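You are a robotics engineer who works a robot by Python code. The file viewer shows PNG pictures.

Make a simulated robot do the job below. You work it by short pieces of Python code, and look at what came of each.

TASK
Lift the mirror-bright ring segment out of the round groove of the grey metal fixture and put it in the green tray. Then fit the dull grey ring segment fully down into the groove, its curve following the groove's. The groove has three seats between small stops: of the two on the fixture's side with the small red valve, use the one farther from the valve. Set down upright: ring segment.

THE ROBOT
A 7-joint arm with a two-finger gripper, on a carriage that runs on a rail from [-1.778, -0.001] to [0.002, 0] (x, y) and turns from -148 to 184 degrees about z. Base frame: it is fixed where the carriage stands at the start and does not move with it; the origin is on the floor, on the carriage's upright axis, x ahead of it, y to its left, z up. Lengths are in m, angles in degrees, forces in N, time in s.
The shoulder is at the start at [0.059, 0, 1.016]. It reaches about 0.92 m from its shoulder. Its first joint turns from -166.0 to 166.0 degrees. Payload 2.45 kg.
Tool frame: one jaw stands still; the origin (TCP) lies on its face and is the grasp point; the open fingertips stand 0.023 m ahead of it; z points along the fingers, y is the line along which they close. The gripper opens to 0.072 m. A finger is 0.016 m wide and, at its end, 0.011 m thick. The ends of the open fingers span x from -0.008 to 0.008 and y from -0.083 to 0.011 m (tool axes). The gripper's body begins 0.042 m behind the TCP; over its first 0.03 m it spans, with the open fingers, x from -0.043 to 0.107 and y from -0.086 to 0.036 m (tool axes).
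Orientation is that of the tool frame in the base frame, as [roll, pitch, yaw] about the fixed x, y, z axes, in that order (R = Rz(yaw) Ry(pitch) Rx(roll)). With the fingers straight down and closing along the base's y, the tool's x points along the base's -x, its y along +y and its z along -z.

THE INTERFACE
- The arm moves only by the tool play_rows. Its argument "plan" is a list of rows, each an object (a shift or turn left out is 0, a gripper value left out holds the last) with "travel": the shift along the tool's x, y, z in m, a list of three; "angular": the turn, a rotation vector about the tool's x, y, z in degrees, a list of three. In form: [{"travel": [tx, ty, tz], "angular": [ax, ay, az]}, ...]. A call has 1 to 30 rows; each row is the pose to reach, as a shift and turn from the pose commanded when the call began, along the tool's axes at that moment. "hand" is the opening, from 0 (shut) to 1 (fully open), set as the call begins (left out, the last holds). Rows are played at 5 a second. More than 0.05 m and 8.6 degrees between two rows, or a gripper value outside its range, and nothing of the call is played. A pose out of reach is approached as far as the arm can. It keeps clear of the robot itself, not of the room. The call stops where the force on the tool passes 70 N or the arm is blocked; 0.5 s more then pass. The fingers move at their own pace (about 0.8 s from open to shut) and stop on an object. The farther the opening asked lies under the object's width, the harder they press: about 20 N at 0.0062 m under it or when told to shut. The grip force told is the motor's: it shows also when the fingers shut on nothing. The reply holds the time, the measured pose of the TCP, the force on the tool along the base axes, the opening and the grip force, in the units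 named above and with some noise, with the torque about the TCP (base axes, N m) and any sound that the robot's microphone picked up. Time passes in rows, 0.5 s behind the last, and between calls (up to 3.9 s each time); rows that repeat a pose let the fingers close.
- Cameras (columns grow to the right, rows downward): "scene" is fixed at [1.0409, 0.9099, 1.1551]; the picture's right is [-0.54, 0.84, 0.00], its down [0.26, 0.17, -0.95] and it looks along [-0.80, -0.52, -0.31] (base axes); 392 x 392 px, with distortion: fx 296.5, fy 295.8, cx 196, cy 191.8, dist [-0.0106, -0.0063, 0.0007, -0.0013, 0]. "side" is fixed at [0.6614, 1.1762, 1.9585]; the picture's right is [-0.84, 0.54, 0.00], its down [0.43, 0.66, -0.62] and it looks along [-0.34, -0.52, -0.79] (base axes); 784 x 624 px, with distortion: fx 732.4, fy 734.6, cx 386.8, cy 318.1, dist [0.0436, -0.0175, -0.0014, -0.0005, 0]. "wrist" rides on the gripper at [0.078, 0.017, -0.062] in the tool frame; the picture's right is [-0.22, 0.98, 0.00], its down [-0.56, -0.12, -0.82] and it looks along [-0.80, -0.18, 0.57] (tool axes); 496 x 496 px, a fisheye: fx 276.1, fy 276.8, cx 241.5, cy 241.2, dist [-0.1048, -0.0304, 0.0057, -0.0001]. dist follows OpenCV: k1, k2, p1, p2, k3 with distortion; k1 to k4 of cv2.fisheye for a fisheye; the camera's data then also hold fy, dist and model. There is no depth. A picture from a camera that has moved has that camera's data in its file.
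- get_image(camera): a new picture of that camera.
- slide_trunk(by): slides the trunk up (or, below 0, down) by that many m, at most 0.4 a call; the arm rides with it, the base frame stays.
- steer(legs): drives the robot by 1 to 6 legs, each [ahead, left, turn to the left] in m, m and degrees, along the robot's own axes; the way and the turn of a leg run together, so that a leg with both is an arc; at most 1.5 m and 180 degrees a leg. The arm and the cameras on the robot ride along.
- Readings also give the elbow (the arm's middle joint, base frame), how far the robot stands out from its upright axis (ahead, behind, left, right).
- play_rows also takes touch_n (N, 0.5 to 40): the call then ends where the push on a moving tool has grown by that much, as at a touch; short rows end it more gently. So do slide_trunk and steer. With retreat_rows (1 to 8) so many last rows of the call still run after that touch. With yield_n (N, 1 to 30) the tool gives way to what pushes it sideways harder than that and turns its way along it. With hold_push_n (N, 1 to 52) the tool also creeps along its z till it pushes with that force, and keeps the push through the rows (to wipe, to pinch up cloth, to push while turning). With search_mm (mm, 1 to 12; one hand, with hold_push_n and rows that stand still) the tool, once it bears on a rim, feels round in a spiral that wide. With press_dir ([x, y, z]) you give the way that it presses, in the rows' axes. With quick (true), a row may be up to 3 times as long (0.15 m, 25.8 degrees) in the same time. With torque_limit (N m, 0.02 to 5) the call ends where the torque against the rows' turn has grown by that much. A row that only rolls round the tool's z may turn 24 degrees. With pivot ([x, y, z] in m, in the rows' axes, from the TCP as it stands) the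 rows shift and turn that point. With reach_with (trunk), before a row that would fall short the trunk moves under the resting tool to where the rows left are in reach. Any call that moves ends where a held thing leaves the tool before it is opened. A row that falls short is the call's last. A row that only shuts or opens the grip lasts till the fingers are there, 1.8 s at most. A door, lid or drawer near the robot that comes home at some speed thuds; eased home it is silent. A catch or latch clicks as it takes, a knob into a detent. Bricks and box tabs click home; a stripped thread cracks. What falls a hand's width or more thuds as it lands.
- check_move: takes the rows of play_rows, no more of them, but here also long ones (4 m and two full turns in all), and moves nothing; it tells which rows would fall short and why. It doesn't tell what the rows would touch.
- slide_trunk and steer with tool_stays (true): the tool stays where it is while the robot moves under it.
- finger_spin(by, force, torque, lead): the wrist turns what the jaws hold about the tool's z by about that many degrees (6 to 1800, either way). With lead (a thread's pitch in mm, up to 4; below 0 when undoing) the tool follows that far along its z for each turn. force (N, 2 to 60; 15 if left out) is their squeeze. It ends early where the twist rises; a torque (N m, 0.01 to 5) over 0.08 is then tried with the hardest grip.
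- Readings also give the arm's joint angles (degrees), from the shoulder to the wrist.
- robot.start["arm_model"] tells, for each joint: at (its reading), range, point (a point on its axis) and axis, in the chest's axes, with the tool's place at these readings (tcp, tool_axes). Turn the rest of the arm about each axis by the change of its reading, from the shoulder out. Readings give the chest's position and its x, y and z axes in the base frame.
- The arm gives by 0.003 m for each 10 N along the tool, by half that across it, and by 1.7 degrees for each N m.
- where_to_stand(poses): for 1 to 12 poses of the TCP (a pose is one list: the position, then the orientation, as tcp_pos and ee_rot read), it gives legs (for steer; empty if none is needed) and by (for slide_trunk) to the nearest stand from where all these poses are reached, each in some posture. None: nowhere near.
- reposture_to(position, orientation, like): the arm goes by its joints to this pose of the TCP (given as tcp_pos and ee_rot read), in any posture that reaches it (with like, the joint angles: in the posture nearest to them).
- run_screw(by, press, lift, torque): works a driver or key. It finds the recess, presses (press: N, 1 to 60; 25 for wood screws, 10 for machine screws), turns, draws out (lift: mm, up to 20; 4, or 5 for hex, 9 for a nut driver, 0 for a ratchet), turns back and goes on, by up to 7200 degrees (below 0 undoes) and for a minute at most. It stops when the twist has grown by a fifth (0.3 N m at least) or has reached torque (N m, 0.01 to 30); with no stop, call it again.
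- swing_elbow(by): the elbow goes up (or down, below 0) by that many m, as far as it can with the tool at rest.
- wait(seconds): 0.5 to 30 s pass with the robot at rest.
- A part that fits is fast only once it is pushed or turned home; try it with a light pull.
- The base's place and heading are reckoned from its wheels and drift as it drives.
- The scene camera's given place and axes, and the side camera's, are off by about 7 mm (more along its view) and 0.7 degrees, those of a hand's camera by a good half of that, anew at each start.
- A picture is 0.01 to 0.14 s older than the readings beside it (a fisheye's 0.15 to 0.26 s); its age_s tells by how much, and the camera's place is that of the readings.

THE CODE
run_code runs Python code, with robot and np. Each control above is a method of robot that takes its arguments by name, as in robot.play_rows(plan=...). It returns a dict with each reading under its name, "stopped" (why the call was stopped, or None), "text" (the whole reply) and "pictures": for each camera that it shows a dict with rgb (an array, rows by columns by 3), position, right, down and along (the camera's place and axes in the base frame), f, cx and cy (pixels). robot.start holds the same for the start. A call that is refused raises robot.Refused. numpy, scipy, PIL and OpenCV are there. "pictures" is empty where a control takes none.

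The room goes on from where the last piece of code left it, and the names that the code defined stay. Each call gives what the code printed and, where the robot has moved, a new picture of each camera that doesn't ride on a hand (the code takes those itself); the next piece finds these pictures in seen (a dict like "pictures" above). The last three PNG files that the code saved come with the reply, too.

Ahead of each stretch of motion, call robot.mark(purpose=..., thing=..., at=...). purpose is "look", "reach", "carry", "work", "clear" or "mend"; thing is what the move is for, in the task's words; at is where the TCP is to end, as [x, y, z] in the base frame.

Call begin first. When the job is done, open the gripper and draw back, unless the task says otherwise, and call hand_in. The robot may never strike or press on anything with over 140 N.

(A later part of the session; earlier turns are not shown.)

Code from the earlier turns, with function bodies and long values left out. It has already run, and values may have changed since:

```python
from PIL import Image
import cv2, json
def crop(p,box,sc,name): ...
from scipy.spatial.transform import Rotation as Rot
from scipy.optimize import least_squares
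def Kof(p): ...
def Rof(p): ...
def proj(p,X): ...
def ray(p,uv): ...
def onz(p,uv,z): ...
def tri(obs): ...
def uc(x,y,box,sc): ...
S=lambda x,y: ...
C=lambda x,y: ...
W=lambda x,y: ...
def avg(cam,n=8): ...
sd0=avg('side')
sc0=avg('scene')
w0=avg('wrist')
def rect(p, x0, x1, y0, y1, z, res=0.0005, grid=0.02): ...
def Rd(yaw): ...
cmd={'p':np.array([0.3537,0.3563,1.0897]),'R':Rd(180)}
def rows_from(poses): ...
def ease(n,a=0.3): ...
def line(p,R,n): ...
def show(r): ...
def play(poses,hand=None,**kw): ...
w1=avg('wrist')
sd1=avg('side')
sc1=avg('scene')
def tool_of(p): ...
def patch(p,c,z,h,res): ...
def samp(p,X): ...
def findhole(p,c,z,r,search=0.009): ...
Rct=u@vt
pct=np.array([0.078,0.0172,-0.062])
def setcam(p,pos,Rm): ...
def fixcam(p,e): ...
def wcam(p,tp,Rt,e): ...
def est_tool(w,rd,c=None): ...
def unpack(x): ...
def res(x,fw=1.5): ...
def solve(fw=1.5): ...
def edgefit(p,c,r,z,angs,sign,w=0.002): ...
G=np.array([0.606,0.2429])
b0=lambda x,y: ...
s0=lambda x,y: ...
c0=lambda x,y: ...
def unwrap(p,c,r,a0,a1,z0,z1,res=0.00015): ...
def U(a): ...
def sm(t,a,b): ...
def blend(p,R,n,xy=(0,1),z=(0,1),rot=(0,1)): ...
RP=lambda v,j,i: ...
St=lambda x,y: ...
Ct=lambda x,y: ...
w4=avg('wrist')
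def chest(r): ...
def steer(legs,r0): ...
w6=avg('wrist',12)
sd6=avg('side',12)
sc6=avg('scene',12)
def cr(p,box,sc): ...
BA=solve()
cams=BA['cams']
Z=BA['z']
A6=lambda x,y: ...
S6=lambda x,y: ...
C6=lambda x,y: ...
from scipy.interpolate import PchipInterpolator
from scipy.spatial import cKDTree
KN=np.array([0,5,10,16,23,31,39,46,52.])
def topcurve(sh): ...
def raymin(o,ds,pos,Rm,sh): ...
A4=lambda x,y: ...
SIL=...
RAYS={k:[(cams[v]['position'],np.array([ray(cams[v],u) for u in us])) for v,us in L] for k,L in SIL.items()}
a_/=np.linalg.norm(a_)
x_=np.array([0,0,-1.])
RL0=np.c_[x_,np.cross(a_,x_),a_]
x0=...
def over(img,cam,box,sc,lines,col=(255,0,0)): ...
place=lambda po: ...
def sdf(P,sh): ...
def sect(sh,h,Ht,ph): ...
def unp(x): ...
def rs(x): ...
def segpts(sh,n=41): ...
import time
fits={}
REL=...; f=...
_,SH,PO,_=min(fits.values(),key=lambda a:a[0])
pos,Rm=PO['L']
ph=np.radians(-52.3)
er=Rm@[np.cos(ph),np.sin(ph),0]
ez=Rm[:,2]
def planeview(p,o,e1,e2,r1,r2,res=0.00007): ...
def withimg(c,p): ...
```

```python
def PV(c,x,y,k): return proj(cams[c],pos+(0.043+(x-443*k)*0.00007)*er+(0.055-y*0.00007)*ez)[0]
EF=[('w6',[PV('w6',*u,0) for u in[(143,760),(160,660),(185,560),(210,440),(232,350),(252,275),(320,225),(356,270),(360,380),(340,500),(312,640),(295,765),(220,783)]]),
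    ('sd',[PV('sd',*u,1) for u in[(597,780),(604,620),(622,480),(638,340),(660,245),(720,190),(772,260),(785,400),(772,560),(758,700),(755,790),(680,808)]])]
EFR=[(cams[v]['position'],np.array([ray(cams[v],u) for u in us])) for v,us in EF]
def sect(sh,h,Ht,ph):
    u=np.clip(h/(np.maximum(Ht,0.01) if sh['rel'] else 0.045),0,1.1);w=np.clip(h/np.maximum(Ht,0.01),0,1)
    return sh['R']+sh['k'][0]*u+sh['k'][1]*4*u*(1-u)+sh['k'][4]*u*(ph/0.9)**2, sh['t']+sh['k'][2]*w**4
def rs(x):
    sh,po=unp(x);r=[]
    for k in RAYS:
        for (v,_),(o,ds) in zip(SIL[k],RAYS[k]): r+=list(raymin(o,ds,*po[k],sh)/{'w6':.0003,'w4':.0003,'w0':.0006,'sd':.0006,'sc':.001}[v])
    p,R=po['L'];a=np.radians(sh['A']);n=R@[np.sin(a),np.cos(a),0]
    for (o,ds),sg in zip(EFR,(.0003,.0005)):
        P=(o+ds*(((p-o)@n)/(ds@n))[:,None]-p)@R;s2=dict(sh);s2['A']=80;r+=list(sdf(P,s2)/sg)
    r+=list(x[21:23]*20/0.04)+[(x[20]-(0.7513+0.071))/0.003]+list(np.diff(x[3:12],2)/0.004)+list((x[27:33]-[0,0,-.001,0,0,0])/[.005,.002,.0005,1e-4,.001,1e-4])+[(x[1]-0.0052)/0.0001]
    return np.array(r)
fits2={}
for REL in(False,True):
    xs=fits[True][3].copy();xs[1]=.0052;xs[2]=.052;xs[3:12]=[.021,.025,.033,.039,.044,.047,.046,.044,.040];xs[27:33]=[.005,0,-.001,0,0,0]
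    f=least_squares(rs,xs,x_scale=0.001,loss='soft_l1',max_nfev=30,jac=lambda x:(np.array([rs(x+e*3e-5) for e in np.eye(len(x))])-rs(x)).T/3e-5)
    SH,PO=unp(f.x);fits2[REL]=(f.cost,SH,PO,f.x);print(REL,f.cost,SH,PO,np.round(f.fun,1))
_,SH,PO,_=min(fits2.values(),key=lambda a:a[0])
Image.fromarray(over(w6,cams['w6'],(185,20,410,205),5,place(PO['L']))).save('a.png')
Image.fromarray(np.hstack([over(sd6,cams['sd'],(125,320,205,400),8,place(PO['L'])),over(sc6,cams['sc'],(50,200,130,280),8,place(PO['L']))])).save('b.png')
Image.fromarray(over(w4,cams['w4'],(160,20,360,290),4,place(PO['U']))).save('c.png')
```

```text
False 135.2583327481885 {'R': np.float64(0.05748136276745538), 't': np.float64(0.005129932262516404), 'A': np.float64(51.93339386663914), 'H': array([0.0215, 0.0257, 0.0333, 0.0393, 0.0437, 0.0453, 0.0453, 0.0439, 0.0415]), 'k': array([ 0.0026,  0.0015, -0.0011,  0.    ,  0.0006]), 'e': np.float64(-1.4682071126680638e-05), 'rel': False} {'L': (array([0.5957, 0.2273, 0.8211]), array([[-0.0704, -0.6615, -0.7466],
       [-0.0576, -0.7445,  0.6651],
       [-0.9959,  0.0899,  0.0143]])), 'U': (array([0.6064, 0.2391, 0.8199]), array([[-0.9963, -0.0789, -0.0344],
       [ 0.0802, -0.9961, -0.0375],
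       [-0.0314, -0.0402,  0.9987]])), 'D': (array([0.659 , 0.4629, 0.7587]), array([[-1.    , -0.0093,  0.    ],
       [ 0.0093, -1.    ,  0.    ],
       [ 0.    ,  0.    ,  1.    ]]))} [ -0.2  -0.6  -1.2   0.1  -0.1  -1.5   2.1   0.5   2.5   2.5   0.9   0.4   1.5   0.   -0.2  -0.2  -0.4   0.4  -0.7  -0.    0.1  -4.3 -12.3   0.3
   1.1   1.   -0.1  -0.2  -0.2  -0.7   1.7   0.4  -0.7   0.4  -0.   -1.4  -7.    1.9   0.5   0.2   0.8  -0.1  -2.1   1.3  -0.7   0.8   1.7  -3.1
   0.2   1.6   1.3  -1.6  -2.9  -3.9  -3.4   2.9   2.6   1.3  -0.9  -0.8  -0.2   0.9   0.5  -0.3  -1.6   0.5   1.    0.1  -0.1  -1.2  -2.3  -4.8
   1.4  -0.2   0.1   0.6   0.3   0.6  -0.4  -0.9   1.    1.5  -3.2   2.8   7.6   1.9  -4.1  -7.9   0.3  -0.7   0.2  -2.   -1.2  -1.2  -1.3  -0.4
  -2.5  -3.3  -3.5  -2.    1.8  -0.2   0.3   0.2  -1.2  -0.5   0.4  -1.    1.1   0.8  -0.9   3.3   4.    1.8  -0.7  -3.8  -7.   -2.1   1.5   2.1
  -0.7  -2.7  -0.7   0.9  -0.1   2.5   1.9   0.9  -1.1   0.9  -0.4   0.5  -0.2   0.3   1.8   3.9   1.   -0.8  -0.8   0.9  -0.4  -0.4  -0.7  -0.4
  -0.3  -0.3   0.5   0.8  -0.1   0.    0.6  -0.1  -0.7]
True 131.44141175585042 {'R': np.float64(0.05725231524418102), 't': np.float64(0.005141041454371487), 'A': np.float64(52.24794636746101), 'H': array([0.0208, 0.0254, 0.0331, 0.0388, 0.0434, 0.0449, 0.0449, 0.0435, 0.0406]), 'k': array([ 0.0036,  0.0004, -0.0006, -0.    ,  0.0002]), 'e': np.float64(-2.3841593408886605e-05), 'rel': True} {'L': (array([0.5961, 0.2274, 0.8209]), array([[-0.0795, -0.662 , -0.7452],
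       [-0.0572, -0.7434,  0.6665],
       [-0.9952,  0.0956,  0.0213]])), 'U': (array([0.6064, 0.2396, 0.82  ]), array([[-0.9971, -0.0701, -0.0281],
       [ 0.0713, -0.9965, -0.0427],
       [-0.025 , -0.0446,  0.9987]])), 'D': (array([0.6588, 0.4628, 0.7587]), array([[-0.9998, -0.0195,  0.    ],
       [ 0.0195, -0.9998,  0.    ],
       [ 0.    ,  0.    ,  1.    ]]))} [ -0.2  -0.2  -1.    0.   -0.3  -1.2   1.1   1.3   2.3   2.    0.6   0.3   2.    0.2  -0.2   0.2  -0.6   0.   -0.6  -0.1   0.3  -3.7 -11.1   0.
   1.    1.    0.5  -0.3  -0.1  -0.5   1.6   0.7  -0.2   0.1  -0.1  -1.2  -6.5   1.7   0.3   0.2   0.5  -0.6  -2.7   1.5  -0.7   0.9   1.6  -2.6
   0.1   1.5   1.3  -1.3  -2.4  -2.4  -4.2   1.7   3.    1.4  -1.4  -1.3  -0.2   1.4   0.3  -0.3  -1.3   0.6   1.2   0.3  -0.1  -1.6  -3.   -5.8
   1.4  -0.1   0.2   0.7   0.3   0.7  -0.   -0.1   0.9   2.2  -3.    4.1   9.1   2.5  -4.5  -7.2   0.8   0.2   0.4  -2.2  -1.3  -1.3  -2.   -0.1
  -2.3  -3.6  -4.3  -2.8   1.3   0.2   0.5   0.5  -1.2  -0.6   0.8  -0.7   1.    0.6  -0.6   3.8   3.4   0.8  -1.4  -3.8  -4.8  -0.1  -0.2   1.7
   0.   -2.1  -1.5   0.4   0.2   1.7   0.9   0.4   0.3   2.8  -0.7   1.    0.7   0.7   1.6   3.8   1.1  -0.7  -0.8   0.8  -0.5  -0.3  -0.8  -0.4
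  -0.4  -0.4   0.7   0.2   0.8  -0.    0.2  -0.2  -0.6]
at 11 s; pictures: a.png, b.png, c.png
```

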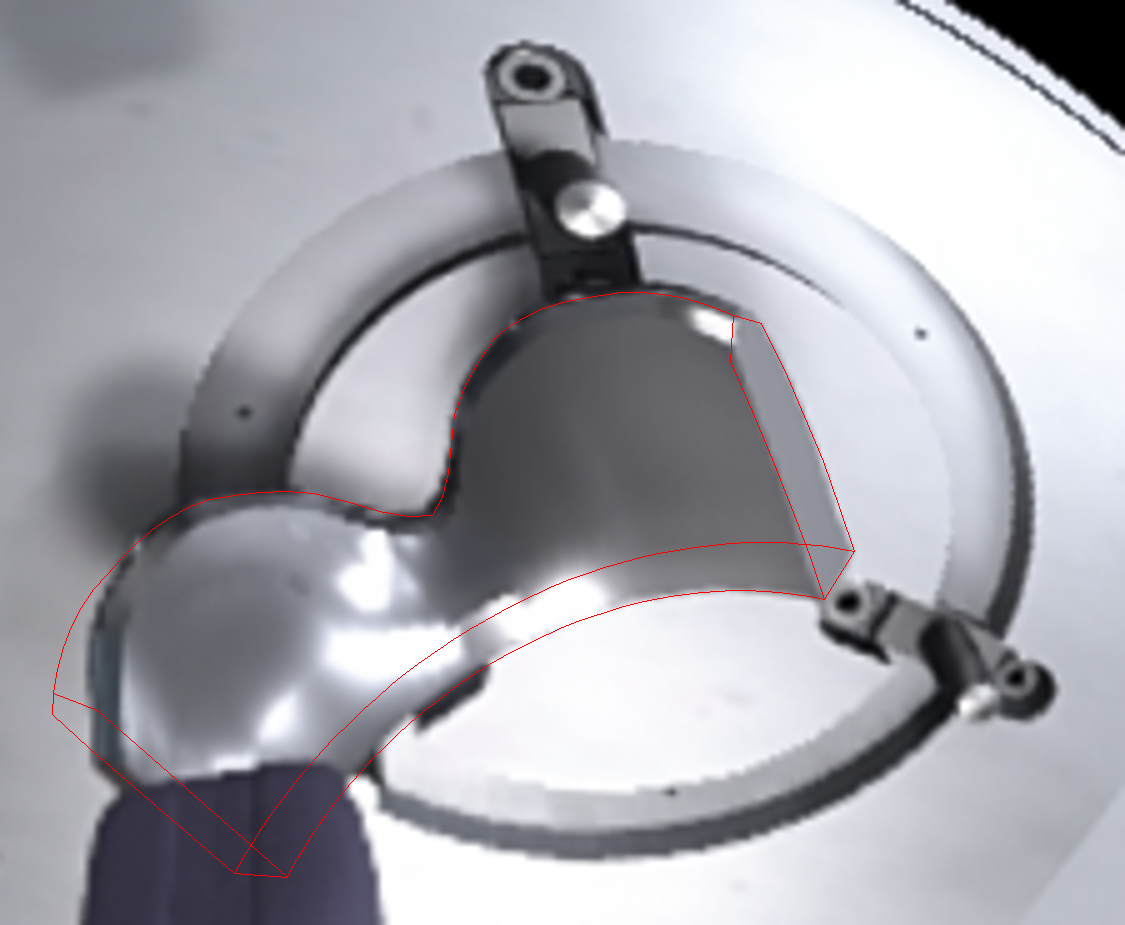

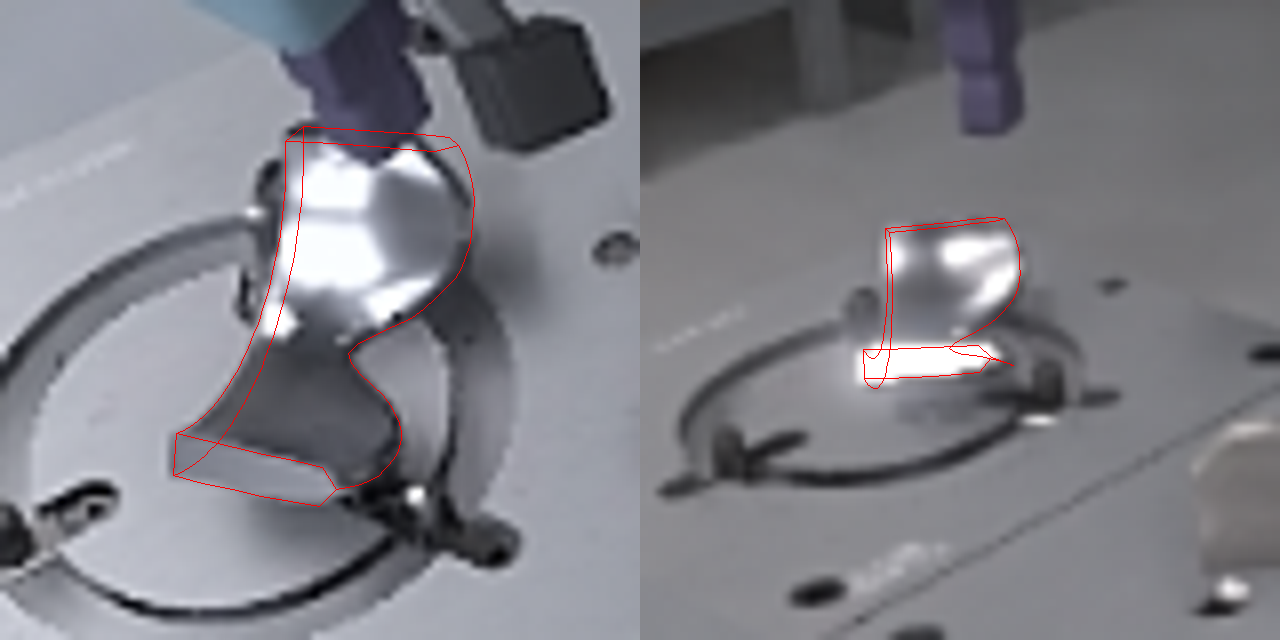

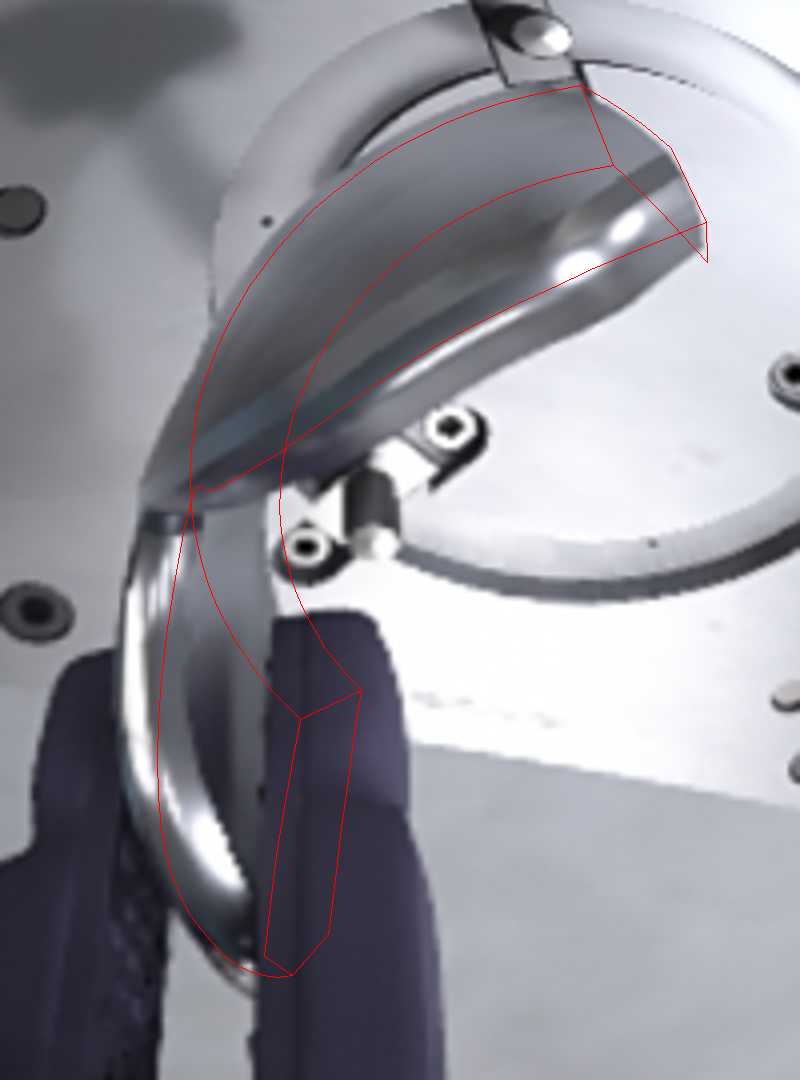

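```python
def topcurve(sh):
    ph=np.linspace(-60,60,481);f=PchipInterpolator(np.r_[-KN[:0:-1],KN],np.r_[sh['H'][:0:-1],sh['H'][0],sh['H2']]);pc=np.clip(ph,-52,52)
    return np.radians(ph+sh['n0']*(1-abs(pc)/52))*sh['R'],f(pc)+(ph-pc)*f(pc,1)
def sdf(P,sh):
    r=np.hypot(P[:,0],P[:,1]);ph=np.arctan2(P[:,1],P[:,0]);s=ph*sh['R'];h=P[:,2]
    cs,ch=topcurve(sh);Cv=np.c_[cs,ch];d,i=cKDTree(Cv).query(np.c_[s,h])
    tg=np.gradient(Cv,axis=0);tg/=np.linalg.norm(tg,axis=1)[:,None];al=((np.c_[s,h]-Cv[i])*tg[i]).sum(1);d=np.sqrt(np.maximum(d**2-np.minimum(al**2,0.0003**2),0))
    Ht=np.interp(s,cs,ch);d=d*np.sign(h-Ht)
    Rm,th=sect(sh,h,Ht,ph)
    dt=np.hypot(np.maximum(d+th,0),r-Rm)-th
    return np.maximum(np.maximum(dt,-h),(abs(ph)-np.radians(sh['A']))*r)
def segpts(sh,n=41):
    cs,ch=topcurve(sh);L=[];ph=np.radians(np.linspace(-sh['A'],sh['A'],n));h=np.interp(ph*sh['R'],cs,ch)
    for sg,z in((-1,0*h),(1,0*h),(0,h)):
        R,t=sect(sh,z,h,ph);r=R+sg*t;L.append(np.c_[r*np.cos(ph),r*np.sin(ph),z])
    for i in(0,-1):
        z1=np.linspace(0,h[i]-0.004,6);zz=np.r_[z1,h[i],z1[::-1],0];sg=np.r_[[-1]*6,0,[1]*6,-1];R,t=sect(sh,zz,h[i],ph[i]);rr=R+sg*t;p=ph[i]
        L.append(np.c_[rr*np.cos(p),rr*np.sin(p),zz])
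    return L
unp0=unp
def unp(x):
    sh,po=unp0(x);sh['H2']=x[33:41];sh['n0']=x[41]*1000;return sh,po
rs0=rs
def rs(x): return np.r_[rs0(x),np.diff(np.r_[x[3],x[33:41]],2)/0.004,x[41]/0.003]
fits3={}
for REL in(False,True):
    xs=np.r_[fits2[REL][3],[.025,.033,.039,.044,.045,.043,.037,.030],0]
    f=least_squares(rs,xs,x_scale=0.001,loss='soft_l1',max_nfev=30,jac=lambda x:(np.array([rs(x+e*3e-5) for e in np.eye(len(x))])-rs(x)).T/3e-5)
    SH,PO=unp(f.x);fits3[REL]=(f.cost,SH,PO,f.x);print(REL,f.cost,SH,PO,np.round(f.fun,1))
_,SH,PO,_=min(fits3.values(),key=lambda a:a[0])
Image.fromarray(over(w6,cams['w6'],(185,20,410,205),5,place(PO['L']))).save('a.png')
Image.fromarray(np.vstack([np.hstack([over(sd6,cams['sd'],(125,320,205,400),8,place(PO['L'])),over(sc6,cams['sc'],(50,200,130,280),8,place(PO['L']))]),np.hstack([over(sd6,cams['sd'],(160,417,240,497),8,place(PO['D'])),over(w0,cams['w0'],(285,130,365,210),8,place(PO['D']))])])).save('b.png')
Image.fromarray(over(w4,cams['w4'],(160,20,360,290),4,place(PO['U']))).save('c.png')
```

```text
False 92.33751926048105 {'R': np.float64(0.05677117283821152), 't': np.float64(0.005178392596845507), 'A': np.float64(52.80554498455441), 'H': array([0.0214, 0.0251, 0.0329, 0.0398, 0.0445, 0.0467, 0.0478, 0.047 , 0.0435]), 'k': array([ 0.002 ,  0.0012, -0.0013, -0.    ,  0.0015]), 'e': np.float64(9.213901107072642e-21), 'rel': False, 'H2': array([0.027 , 0.034 , 0.0398, 0.0441, 0.0456, 0.0451, 0.0392, 0.0327]), 'n0': np.float64(0.05680683421816484)} {'L': (array([0.598 , 0.2254, 0.8195]), array([[-0.1278, -0.674 , -0.7276],
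       [-0.0316, -0.7305,  0.6822],
       [-0.9913,  0.1102,  0.0721]])), 'U': (array([0.605 , 0.2384, 0.8196]), array([[-0.9972, -0.0725, -0.0203],
       [ 0.0725, -0.9974,  0.0036],
       [-0.0205,  0.0021,  0.9998]])), 'D': (array([0.6576, 0.463 , 0.7587]), array([[-1.    ,  0.0062,  0.    ],
       [-0.0062, -1.    ,  0.    ],
       [ 0.    ,  0.    ,  1.    ]]))} [-1.6 -1.3 -0.9  1.1  0.9 -1.3  1.   1.   0.  -0.5  0.2  0.6  1.1  0.3 -0.2 -0.3 -0.  -0.1 -0.5  0.1  0.7 -2.2 -0.  -0.1 -0.3 -0.2 -0.1  0.1 -0.2
 -0.3  1.9 -0.4 -1.5  0.5  0.6 -1.1 -2.   1.3  0.1  0.7  0.3 -1.4  0.2  0.9 -0.4  1.   0.5 -3.2  1.2  1.5  0.8 -2.6 -4.2 -4.6 -3.5  2.9  3.   2.1
 -0.5 -2.2  0.6  0.8 -0.2 -1.1 -0.7  0.6  0.9  0.1  0.2 -1.5 -0.1 -2.2  1.2 -0.6 -0.6 -0.2 -0.5 -0.1 -0.7 -0.7  1.1  1.  -0.3  3.9  7.7  2.  -4.2
 -7.9 -1.  -1.5 -0.2 -1.7 -0.6 -0.4 -0.1 -0.8 -1.2 -0.3 -3.8 -2.1  1.5 -0.3 -0.2 -0.3 -1.  -0.2  0.7  1.5  0.9 -0.4 -0.4  0.4  2.1  1.   0.1 -1.6
 -2.6 -0.2 -0.2  0.9 -0.5 -0.8  2.8  0.2  0.5  2.6  1.8  0.9 -0.   2.3  0.5  0.8 -0.2 -0.1  1.5  1.6 -0.1 -0.5 -0.9  1.  -0.2 -0.5 -0.6 -0.3 -0.5
 -0.7  0.4  0.6 -0.6 -0.   1.5  0.  -0.2  0.3 -0.3 -0.4 -0.7 -0.5 -1.4 -0.1  0. ]
True 91.61241290061182 {'R': np.float64(0.0571908902484702), 't': np.float64(0.005197752567559022), 'A': np.float64(52.30971322573973), 'H': array([0.0206, 0.0264, 0.0341, 0.04  , 0.0442, 0.046 , 0.0467, 0.0456, 0.0422]), 'k': array([ 0.0032,  0.0004, -0.0011,  0.    ,  0.0008]), 'e': np.float64(-1.7532641020672547e-18), 'rel': True, 'H2': array([0.0246, 0.0322, 0.0384, 0.0431, 0.0447, 0.0446, 0.0384, 0.0323]), 'n0': np.float64(-0.7147629403466325)} {'L': (array([0.5973, 0.2259, 0.8201]), array([[-0.1115, -0.6723, -0.7318],
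       [-0.0324, -0.7336,  0.6788],
       [-0.9932,  0.0994,  0.06  ]])), 'U': (array([0.6056, 0.2392, 0.8209]), array([[-0.9974, -0.0682, -0.0247],
       [ 0.0687, -0.9974, -0.0202],
       [-0.0232, -0.0219,  0.9995]])), 'D': (array([0.6583, 0.4627, 0.7587]), array([[-1.    , -0.0009,  0.    ],
       [ 0.0009, -1.    ,  0.    ],
       [ 0.    ,  0.    ,  1.    ]]))} [-1.7 -1.  -0.8  1.   0.1 -1.2  0.5  0.4 -0.2 -0.4 -0.   0.3  1.1 -0.1 -0.3  0.3 -0.9  0.1 -0.4  0.2  0.9 -2.8  0.3 -0.1  0.1  0.2  0.4  0.  -0.1
 -0.2  1.5 -0.  -0.9  0.5  0.4 -0.9 -1.6  2.   0.5  0.8  0.7 -0.8  0.9  1.3 -0.6  1.2  0.8 -2.7  0.8  0.9  0.6 -2.3 -3.6 -3.7 -4.8  1.   2.3  1.
 -2.2 -3.5  0.2  1.4  0.2 -0.7 -1.3  0.1  0.8  0.1  0.1 -2.4 -1.1 -3.3  1.  -0.5 -0.4  0.1 -0.1  0.3 -0.4  0.2  1.3  0.8 -0.2  5.2  9.8  3.6 -2.9
 -6.8  0.  -0.4 -0.1 -1.8 -0.8 -0.8 -0.5 -0.4 -1.  -0.4 -4.2 -2.4  1.5  0.3  0.3 -0.3 -1.1 -0.4  0.4  1.5  1.1 -0.2 -0.6  1.6  2.   0.3 -0.6 -1.9
 -1.8  0.1 -1.1  0.9 -0.  -1.   0.9 -0.1  0.3  1.7  0.9  0.6  0.6  2.6 -0.   1.2  0.6  0.4  1.4  2.3  0.5 -0.6 -0.5  0.5 -0.5 -0.4 -0.6 -0.3 -0.4
 -0.6  0.6  0.2 -0.3  0.   0.8 -0.  -0.   0.9 -0.3 -0.4 -0.8 -0.4 -1.5  0.  -0.2]
at 11 s; pictures: a.png, b.png, c.png
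```

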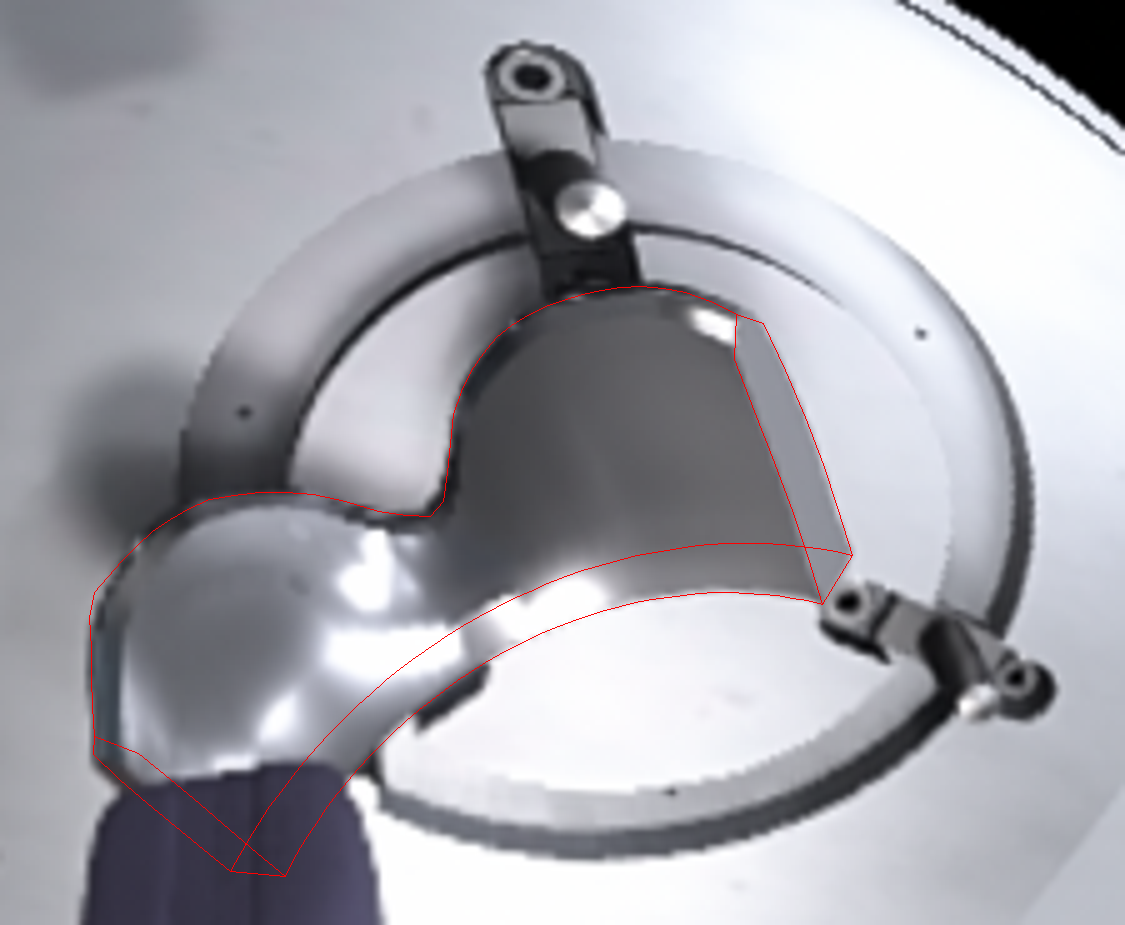

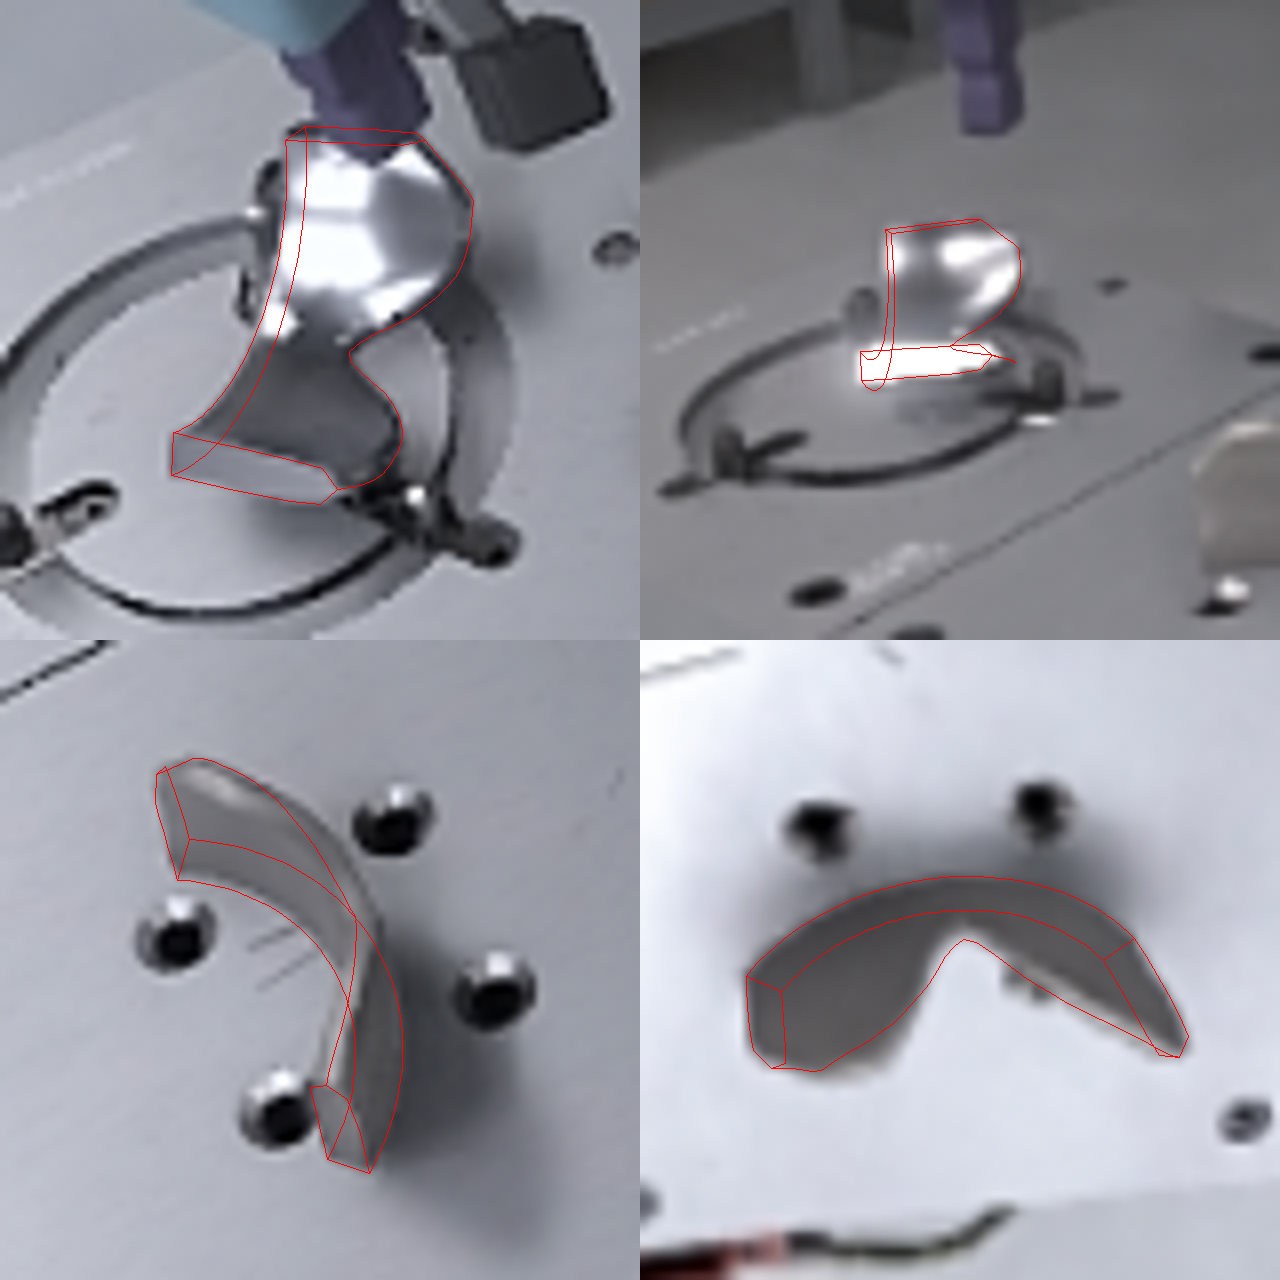

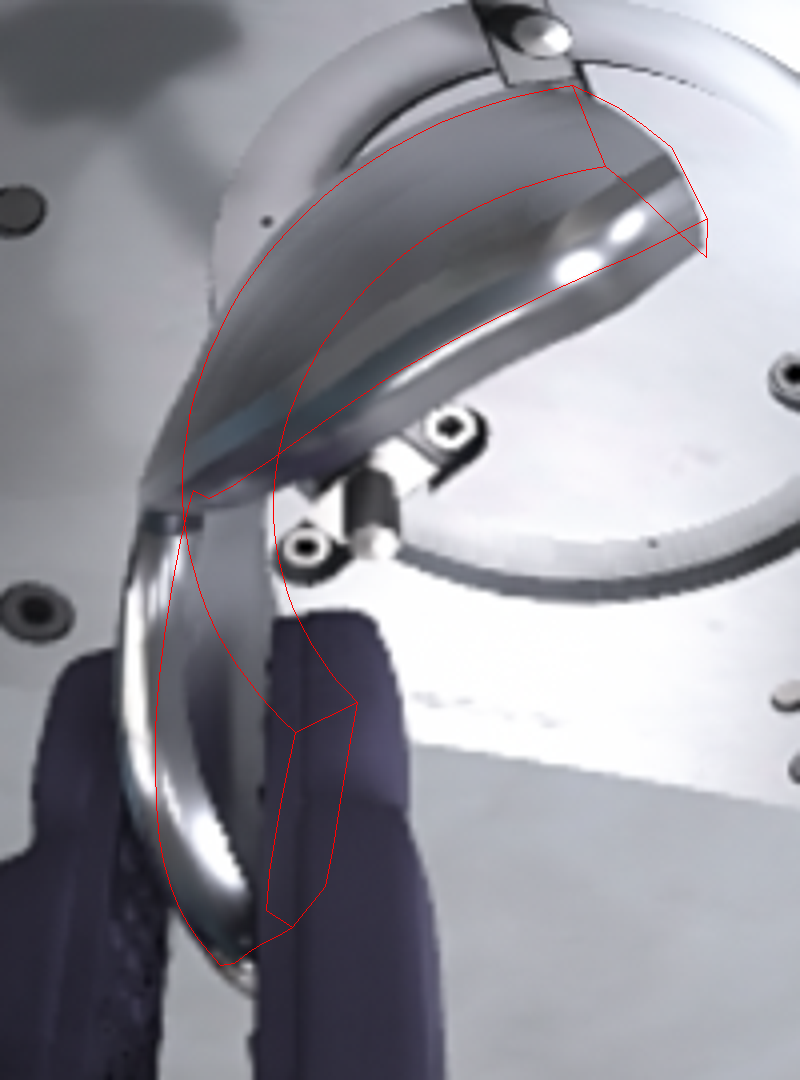

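```python
tc=wcam(w1,np.zeros(3),np.eye(3),BA['he'])
def onx(uv,x,c=tc):
    d=ray(c,uv);return c['position']+d*(x-c['position'][0])/d[0]
print('moving finger back outline')
for u in[(296,146),(235,153),(203,175),(175,240),(160,310),(152,385),(108,408),(80,480),(65,560),(63,640),(30,690),(12,800)]: print(onx(uc(*u,(100,160),5),0.008)+[0,0.0302,0])
print('fixed')
for u in[(641,73),(690,63),(765,68),(795,140),(810,240),(812,330),(838,400),(850,520),(865,780),(618,697)]: print(onx(uc(*u,(100,160),5),0.008))
def box(x,y,z):
    c=np.array([[a,b,d] for a in x for b in y for d in z]);E=[(0,1),(2,3),(4,5),(6,7),(0,2),(1,3),(4,6),(5,7),(0,4),(1,5),(2,6),(3,7)]
    return [np.linspace(c[i],c[j],12) for i,j in E]
camb=[pct+l@Rct for l in box((-.014,.014),(-.014,.014),(-.026,0))]
GL=box((-.008,.008),(0,.011),(-.042,.023))+box((-.025,.025),(-.10,.03),(-.075,-.042))+camb
T=BA['T']['w1'];L=[l@T[1].T+T[0] for l in GL];T=BA['T']['w0'];L0=[l@T[1].T+T[0] for l in GL]
Image.fromarray(np.vstack([np.hstack([over(sd1,cams['sd'],(100,235,220,355),5,L),over(sc1,cams['sc'],(30,110,150,230),5,L)]),np.hstack([over(sd0,cams['sd'],(220,140,340,260),5,L0),over(sc0,cams['sc'],(100,30,220,150),5,L0)])])).save('a.png')
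Image.fromarray(rect(cams['w6'],0.46,0.62,0.13,0.33,Z,res=0.0002,grid=0.01)).save('b.png')
```

```text
moving finger back outline
[ 0.008  -0.0002  0.0221]
[ 0.008  -0.0069  0.0232]
[ 0.008  -0.0099  0.0212]
[ 0.008  -0.0107  0.0135]
[ 0.008  -0.0099  0.0054]
[ 0.008  -0.0084 -0.0025]
[ 0.008  -0.0126 -0.0041]
[ 0.008  -0.0136 -0.0109]
[ 0.008  -0.0131 -0.0181]
[ 0.008  -0.0114 -0.025 ]
[ 0.008  -0.0139 -0.0291]
[ 0.008  -0.0138 -0.0379]
fixed
[0.008  0.0011 0.0226]
[0.008  0.0052 0.0228]
[0.008  0.0113 0.0207]
[0.008  0.0133 0.0119]
[0.008  0.0139 0.0016]
[ 0.008   0.0136 -0.0063]
[ 0.008   0.015  -0.0122]
[ 0.008   0.0152 -0.021 ]
[ 0.008   0.0152 -0.0376]
[ 0.008   0.0012 -0.0312]
at 11 s; pictures: a.png, b.png
```

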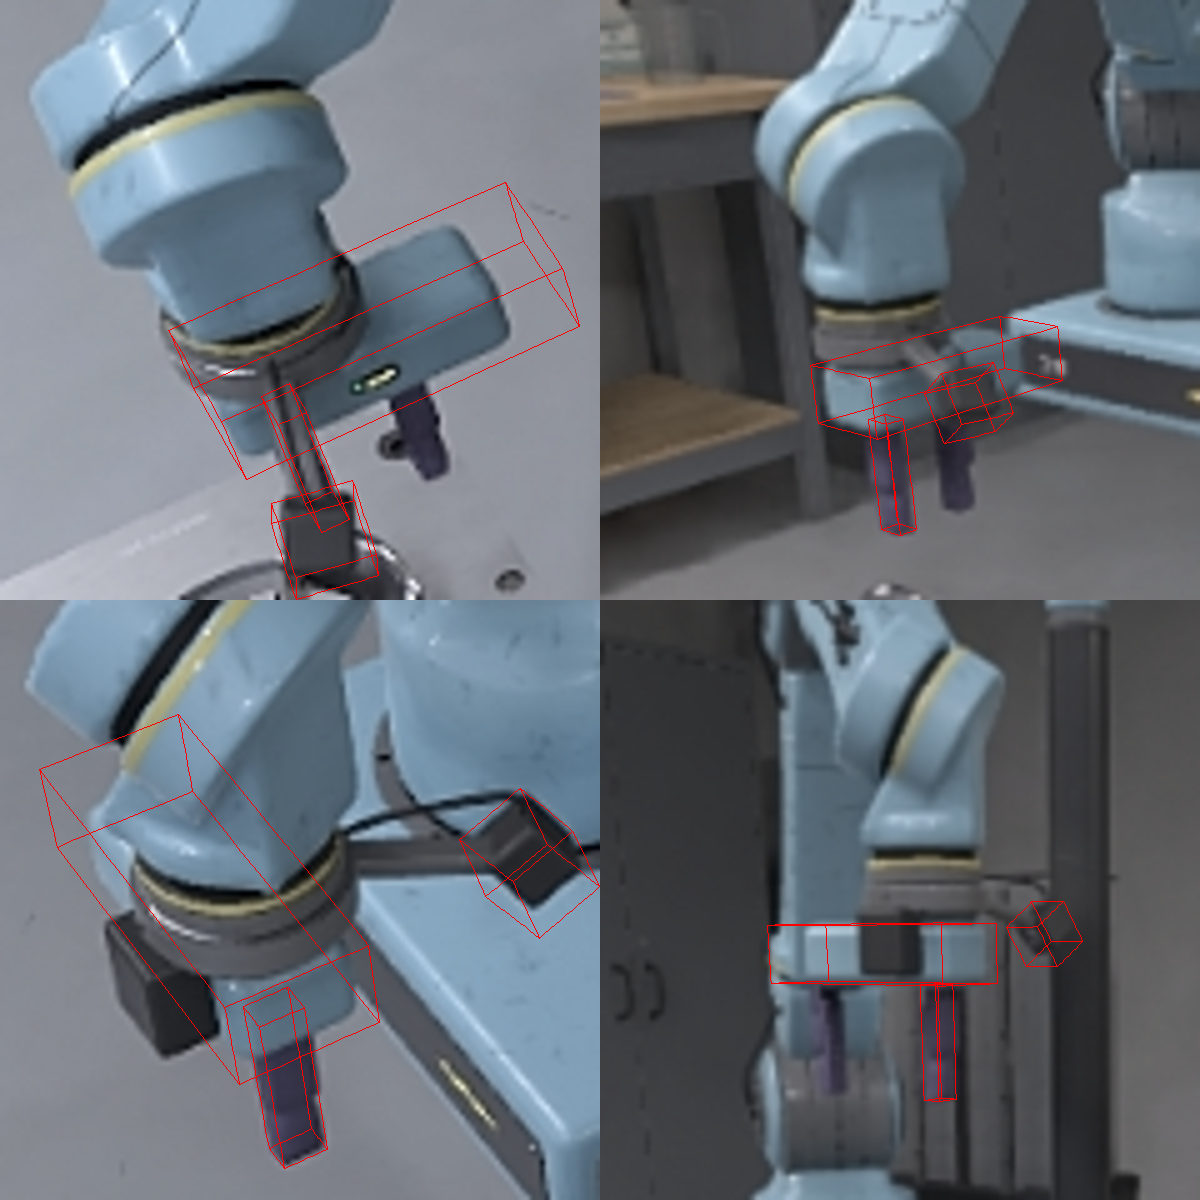

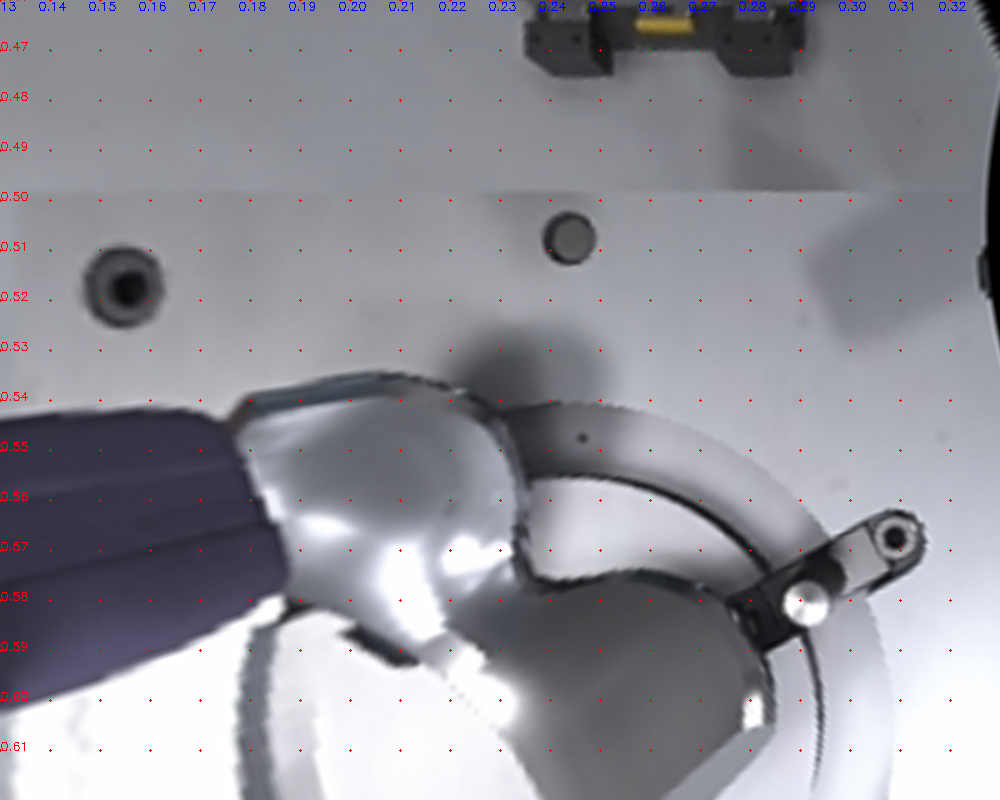

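```python
def boxpts(x,y,z,st=0.002):
    g=[np.linspace(a,b,max(2,int((b-a)/st)+1)) for a,b in(x,y,z)];P=np.stack(np.meshgrid(*g,indexing='ij'),-1).reshape(-1,3)
    m=np.zeros(len(P),bool)
    for i,(a,b) in enumerate((x,y,z)): m|=np.isclose(P[:,i],a)|np.isclose(P[:,i],b)
    return P[m]
def cylpts(r,z0,z1): return np.array([[r*np.cos(a),r*np.sin(a),z] for a in np.radians(np.arange(0,360,6)) for z in np.linspace(z0,z1,12)])
def parts(gap):
    return {'fix':np.vstack([boxpts((-.008,.008),(0,.011),(-.003,.023),.001),boxpts((-.009,.009),(0,.014),(-.042,-.003))]),
    'mov':np.vstack([boxpts((-.008,.008),(-gap-.011,-gap),(-.003,.023),.001),boxpts((-.009,.009),(-gap-.014,-gap),(-.042,-.003))]),
    'body':np.vstack([boxpts((-.022,.022),(-.086,.028),(-.075,-.042)),boxpts((-.043,-.02),(-.022,.022),(-.078,-.044)),cylpts(.037,-.105,-.07),cylpts(.048,-.14,-.105),cylpts(.065,-.23,-.14)]),
    'cam':pct+boxpts((-.015,.015),(-.015,.015),(-.026,0))@Rct}
PIN=[G+0.0585*U(a) for a in(0,120,240)]
def clear_fix(P):
    q=np.c_[np.maximum(0.496-P[:,0],P[:,0]-0.718),np.maximum(0.13-P[:,1],P[:,1]-0.572),P[:,2]-Z]
    d=np.linalg.norm(np.maximum(q,0),axis=1)+np.minimum(q.max(1),0)
    for c in PIN:
        q=np.c_[np.hypot(*(P[:,:2]-c).T)-0.0047,P[:,2]-0.772];d=np.minimum(d,np.linalg.norm(np.maximum(q,0),axis=1)+np.minimum(q.max(1),0))
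    return d.min()
PL=((fits2[True][2]['L'][0]+PO['L'][0])/2,Rot.from_matrix([fits2[True][2]['L'][1],PO['L'][1]]).mean().as_matrix());print(PL)
def grasp(phs,beta,L=0.015,hc=0.024,psi=3.0,off=0.0):
    p,b,s=np.radians([phs,beta,psi]);e=np.array([np.cos(p),np.sin(p),0]);t=np.array([-np.sin(p),np.cos(p),0]);a=np.array([0,0,1.])
    n=np.cos(s)*e-np.sin(s)*a;a2=np.cos(s)*a+np.sin(s)*e;bb=np.sin(b)*t+np.cos(b)*a2
    R,th=sect(SH,hc,0.044,p);c=(R+th+off)*e+hc*a
    return c+(0.023-L)*bb,np.c_[np.cross(n,-bb),n,-bb]
VP=np.stack(np.meshgrid(np.arange(0.025,0.07,.001),np.arange(-.056,.056,.001),np.arange(0.0005,.05,.001)),-1).reshape(-1,3);VP=VP[sdf(VP,SH)<0];COM=VP.mean(0);print('vol',len(VP)*1e-9,len(VP)*1e-9*7850*9.81,COM)
PT=parts(0.024)
for phs in(32,35,38,41):
  for beta in(15,22,30,38,45):
    gp,gR=grasp(phs,beta);p=PL[0]+PL[1]@gp;R=PL[1]@gR
    cl={k:round(1000*clear_fix(v@R.T+p),1) for k,v in PT.items()};up={k:round(1000*(v@gR.T+gp)[:,2].min(),1) for k,v in PT.items()}
    print(phs,beta,{k:float(v) for k,v in cl.items()},'upright',{k:float(v) for k,v in up.items()},p,R[:,2])
```

```text
(array([0.5967, 0.2266, 0.8205]), array([[-0.0956, -0.6672, -0.7387],
       [-0.0448, -0.7385,  0.6728],
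       [-0.9944,  0.0974,  0.0407]]))
vol 4.0978e-05 3.1556543130000003 [ 0.0506 -0.0012  0.0195]
32 15 {'fix': -4.1, 'mov': 23.6, 'body': -16.6, 'cam': 54.5} upright {'fix': 6.9, 'mov': 8.7, 'body': 65.1, 'cam': 56.3} [0.544  0.2188 0.7716] [ 0.8679 -0.4713 -0.157 ]
32 22 {'fix': -5.0, 'mov': 22.8, 'body': -11.0, 'cam': 52.2} upright {'fix': 6.5, 'mov': 8.4, 'body': 60.6, 'cam': 43.7} [0.5438 0.2181 0.7722] [ 0.8981 -0.3764 -0.2276]
32 30 {'fix': -5.8, 'mov': 21.9, 'body': -4.7, 'cam': 49.4} upright {'fix': 6.5, 'mov': 8.3, 'body': 54.8, 'cam': 28.9} [0.5436 0.2171 0.7728] [ 0.9162 -0.2611 -0.3041]
32 38 {'fix': -6.5, 'mov': 21.2, 'body': 0.9, 'cam': 47.0} upright {'fix': 6.7, 'mov': 8.5, 'body': 48.4, 'cam': 12.8} [0.5436 0.2162 0.7734] [ 0.9164 -0.1408 -0.3746]
32 45 {'fix': -7.0, 'mov': 20.8, 'body': 5.3, 'cam': 45.7} upright {'fix': 7.2, 'mov': 9.0, 'body': 42.3, 'cam': -3.2} [0.5437 0.2153 0.7738] [ 0.902  -0.0332 -0.4305]
35 15 {'fix': -2.1, 'mov': 24.5, 'body': -14.4, 'cam': 60.5} upright {'fix': 6.9, 'mov': 8.7, 'body': 65.1, 'cam': 56.3} [0.5423 0.2168 0.7738] [ 0.8631 -0.4758 -0.1692]
35 22 {'fix': -3.1, 'mov': 23.5, 'body': -8.5, 'cam': 58.7} upright {'fix': 6.5, 'mov': 8.4, 'body': 60.6, 'cam': 43.7} [0.5421 0.2161 0.7744] [ 0.8906 -0.3836 -0.2444]
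35 30 {'fix': -4.0, 'mov': 22.6, 'body': -2.6, 'cam': 56.4} upright {'fix': 6.5, 'mov': 8.3, 'body': 54.8, 'cam': 28.9} [0.542  0.2152 0.7751] [ 0.9056 -0.2714 -0.3259]
35 38 {'fix': -4.7, 'mov': 21.9, 'body': 3.7, 'cam': 54.2} upright {'fix': 6.7, 'mov': 8.5, 'body': 48.4, 'cam': 12.8} [0.542  0.2143 0.7757] [ 0.9031 -0.1539 -0.401 ]
35 45 {'fix': -5.2, 'mov': 21.4, 'body': 8.9, 'cam': 53.0} upright {'fix': 7.2, 'mov': 9.0, 'body': 42.3, 'cam': -3.2} [0.5421 0.2134 0.7761] [ 0.8864 -0.0485 -0.4604]
38 15 {'fix': 0.0, 'mov': 25.4, 'body': -11.9, 'cam': 66.7} upright {'fix': 6.9, 'mov': 8.7, 'body': 65.1, 'cam': 56.3} [0.5407 0.2149 0.7762] [ 0.858  -0.4807 -0.181 ]
38 22 {'fix': -1.0, 'mov': 24.4, 'body': -6.5, 'cam': 65.3} upright {'fix': 6.5, 'mov': 8.4, 'body': 60.6, 'cam': 43.7} [0.5405 0.2142 0.7768] [ 0.8825 -0.3915 -0.2606]
38 30 {'fix': -1.9, 'mov': 23.4, 'body': -0.2, 'cam': 63.4} upright {'fix': 6.5, 'mov': 8.3, 'body': 54.8, 'cam': 28.9} [0.5404 0.2134 0.7775] [ 0.8944 -0.2825 -0.3469]
38 38 {'fix': -2.7, 'mov': 22.7, 'body': 7.0, 'cam': 61.5} upright {'fix': 6.7, 'mov': 8.5, 'body': 48.4, 'cam': 12.8} [0.5405 0.2124 0.7781] [ 0.8888 -0.168  -0.4263]
38 45 {'fix': -3.2, 'mov': 22.2, 'body': 13.1, 'cam': 60.3} upright {'fix': 7.2, 'mov': 9.0, 'body': 42.3, 'cam': -3.2} [0.5406 0.2116 0.7786] [ 0.8698 -0.065  -0.4891]
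41 15 {'fix': 2.3, 'mov': 26.4, 'body': -9.9, 'cam': 72.9} upright {'fix': 6.9, 'mov': 8.7, 'body': 65.1, 'cam': 56.3} [0.5392 0.2131 0.7786] [ 0.8524 -0.4861 -0.1924]
41 22 {'fix': 1.3, 'mov': 25.4, 'body': -4.2, 'cam': 72.0} upright {'fix': 6.5, 'mov': 8.4, 'body': 60.6, 'cam': 43.7} [0.539  0.2125 0.7793] [ 0.8739 -0.4    -0.2763]
41 30 {'fix': 0.3, 'mov': 24.4, 'body': 2.6, 'cam': 70.5} upright {'fix': 6.5, 'mov': 8.3, 'body': 54.8, 'cam': 28.9} [0.539  0.2116 0.78  ] [ 0.8824 -0.2944 -0.367 ]
41 38 {'fix': -0.5, 'mov': 23.6, 'body': 10.4, 'cam': 68.8} upright {'fix': 6.7, 'mov': 8.5, 'body': 48.4, 'cam': 12.8} [0.539  0.2107 0.7807] [ 0.8738 -0.183  -0.4506]
41 45 {'fix': -1.0, 'mov': 23.1, 'body': 16.6, 'cam': 67.5} upright {'fix': 7.2, 'mov': 9.0, 'body': 42.3, 'cam': -3.2} [0.5392 0.2099 0.7812] [ 0.8522 -0.0826 -0.5166]
at 11 s; pictures: none, as the robot has not moved
```

```python
robot.mark(purpose='mend',thing='mirror-bright ring segment',at=[0.54,0.211,0.78])
r=robot.steer(legs=[[0,0,80]],tool_stays=True);print(r['text'])
w7=avg('wrist');w7['rd']=r;sd7=avg('side');sc7=avg('scene')
T7=est_tool(w7,r);print(T7,cmd['p'],cmd['R'].as_euler('xyz',degrees=True))
crop(w7,(0,0,496,496),2,'a.png')
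```

```text
t: 23.2
tcp_pos: [0.5475, 0.2422, 0.8623]
ee_rot: [180.0, -0.3, 116.8]
wrist_force: [0.1, 0.6, 0.0]
ft_torque: [0.0, -0.01, -0.02]
finger_gap: 0.0
gripper_force: 13.9
joint angles: [46.2, 51.2, -28.2, 90.4, 16.6, 54.1, 44.0]
elbow: [0.2955, 0.2435, 1.2439]
trunk travel left (down, up): [-0.499, 0.091]
robot x, y, heading: [-0.0004, 0.0023, 82.3]
stands out: [0.417, 0.39, 1.986, 0.566]
chest position: [-0.0006, -0.0001, 1.0152]
chest axes: [[0.1348, 0.9909, 0.0001], [-0.9909, 0.1348, 0.0], [0.0, -0.0001, 1.0]]
(array([0.5489, 0.2421, 0.8624]), array([[-0.4494,  0.8933, -0.0011],
       [ 0.8933,  0.4494,  0.0039],
       [ 0.004 ,  0.0007, -1.    ]])) [0.5485 0.2427 0.8601] [-180.        0.      116.2121]
at 23 s; pictures: scene, side, a.png
```

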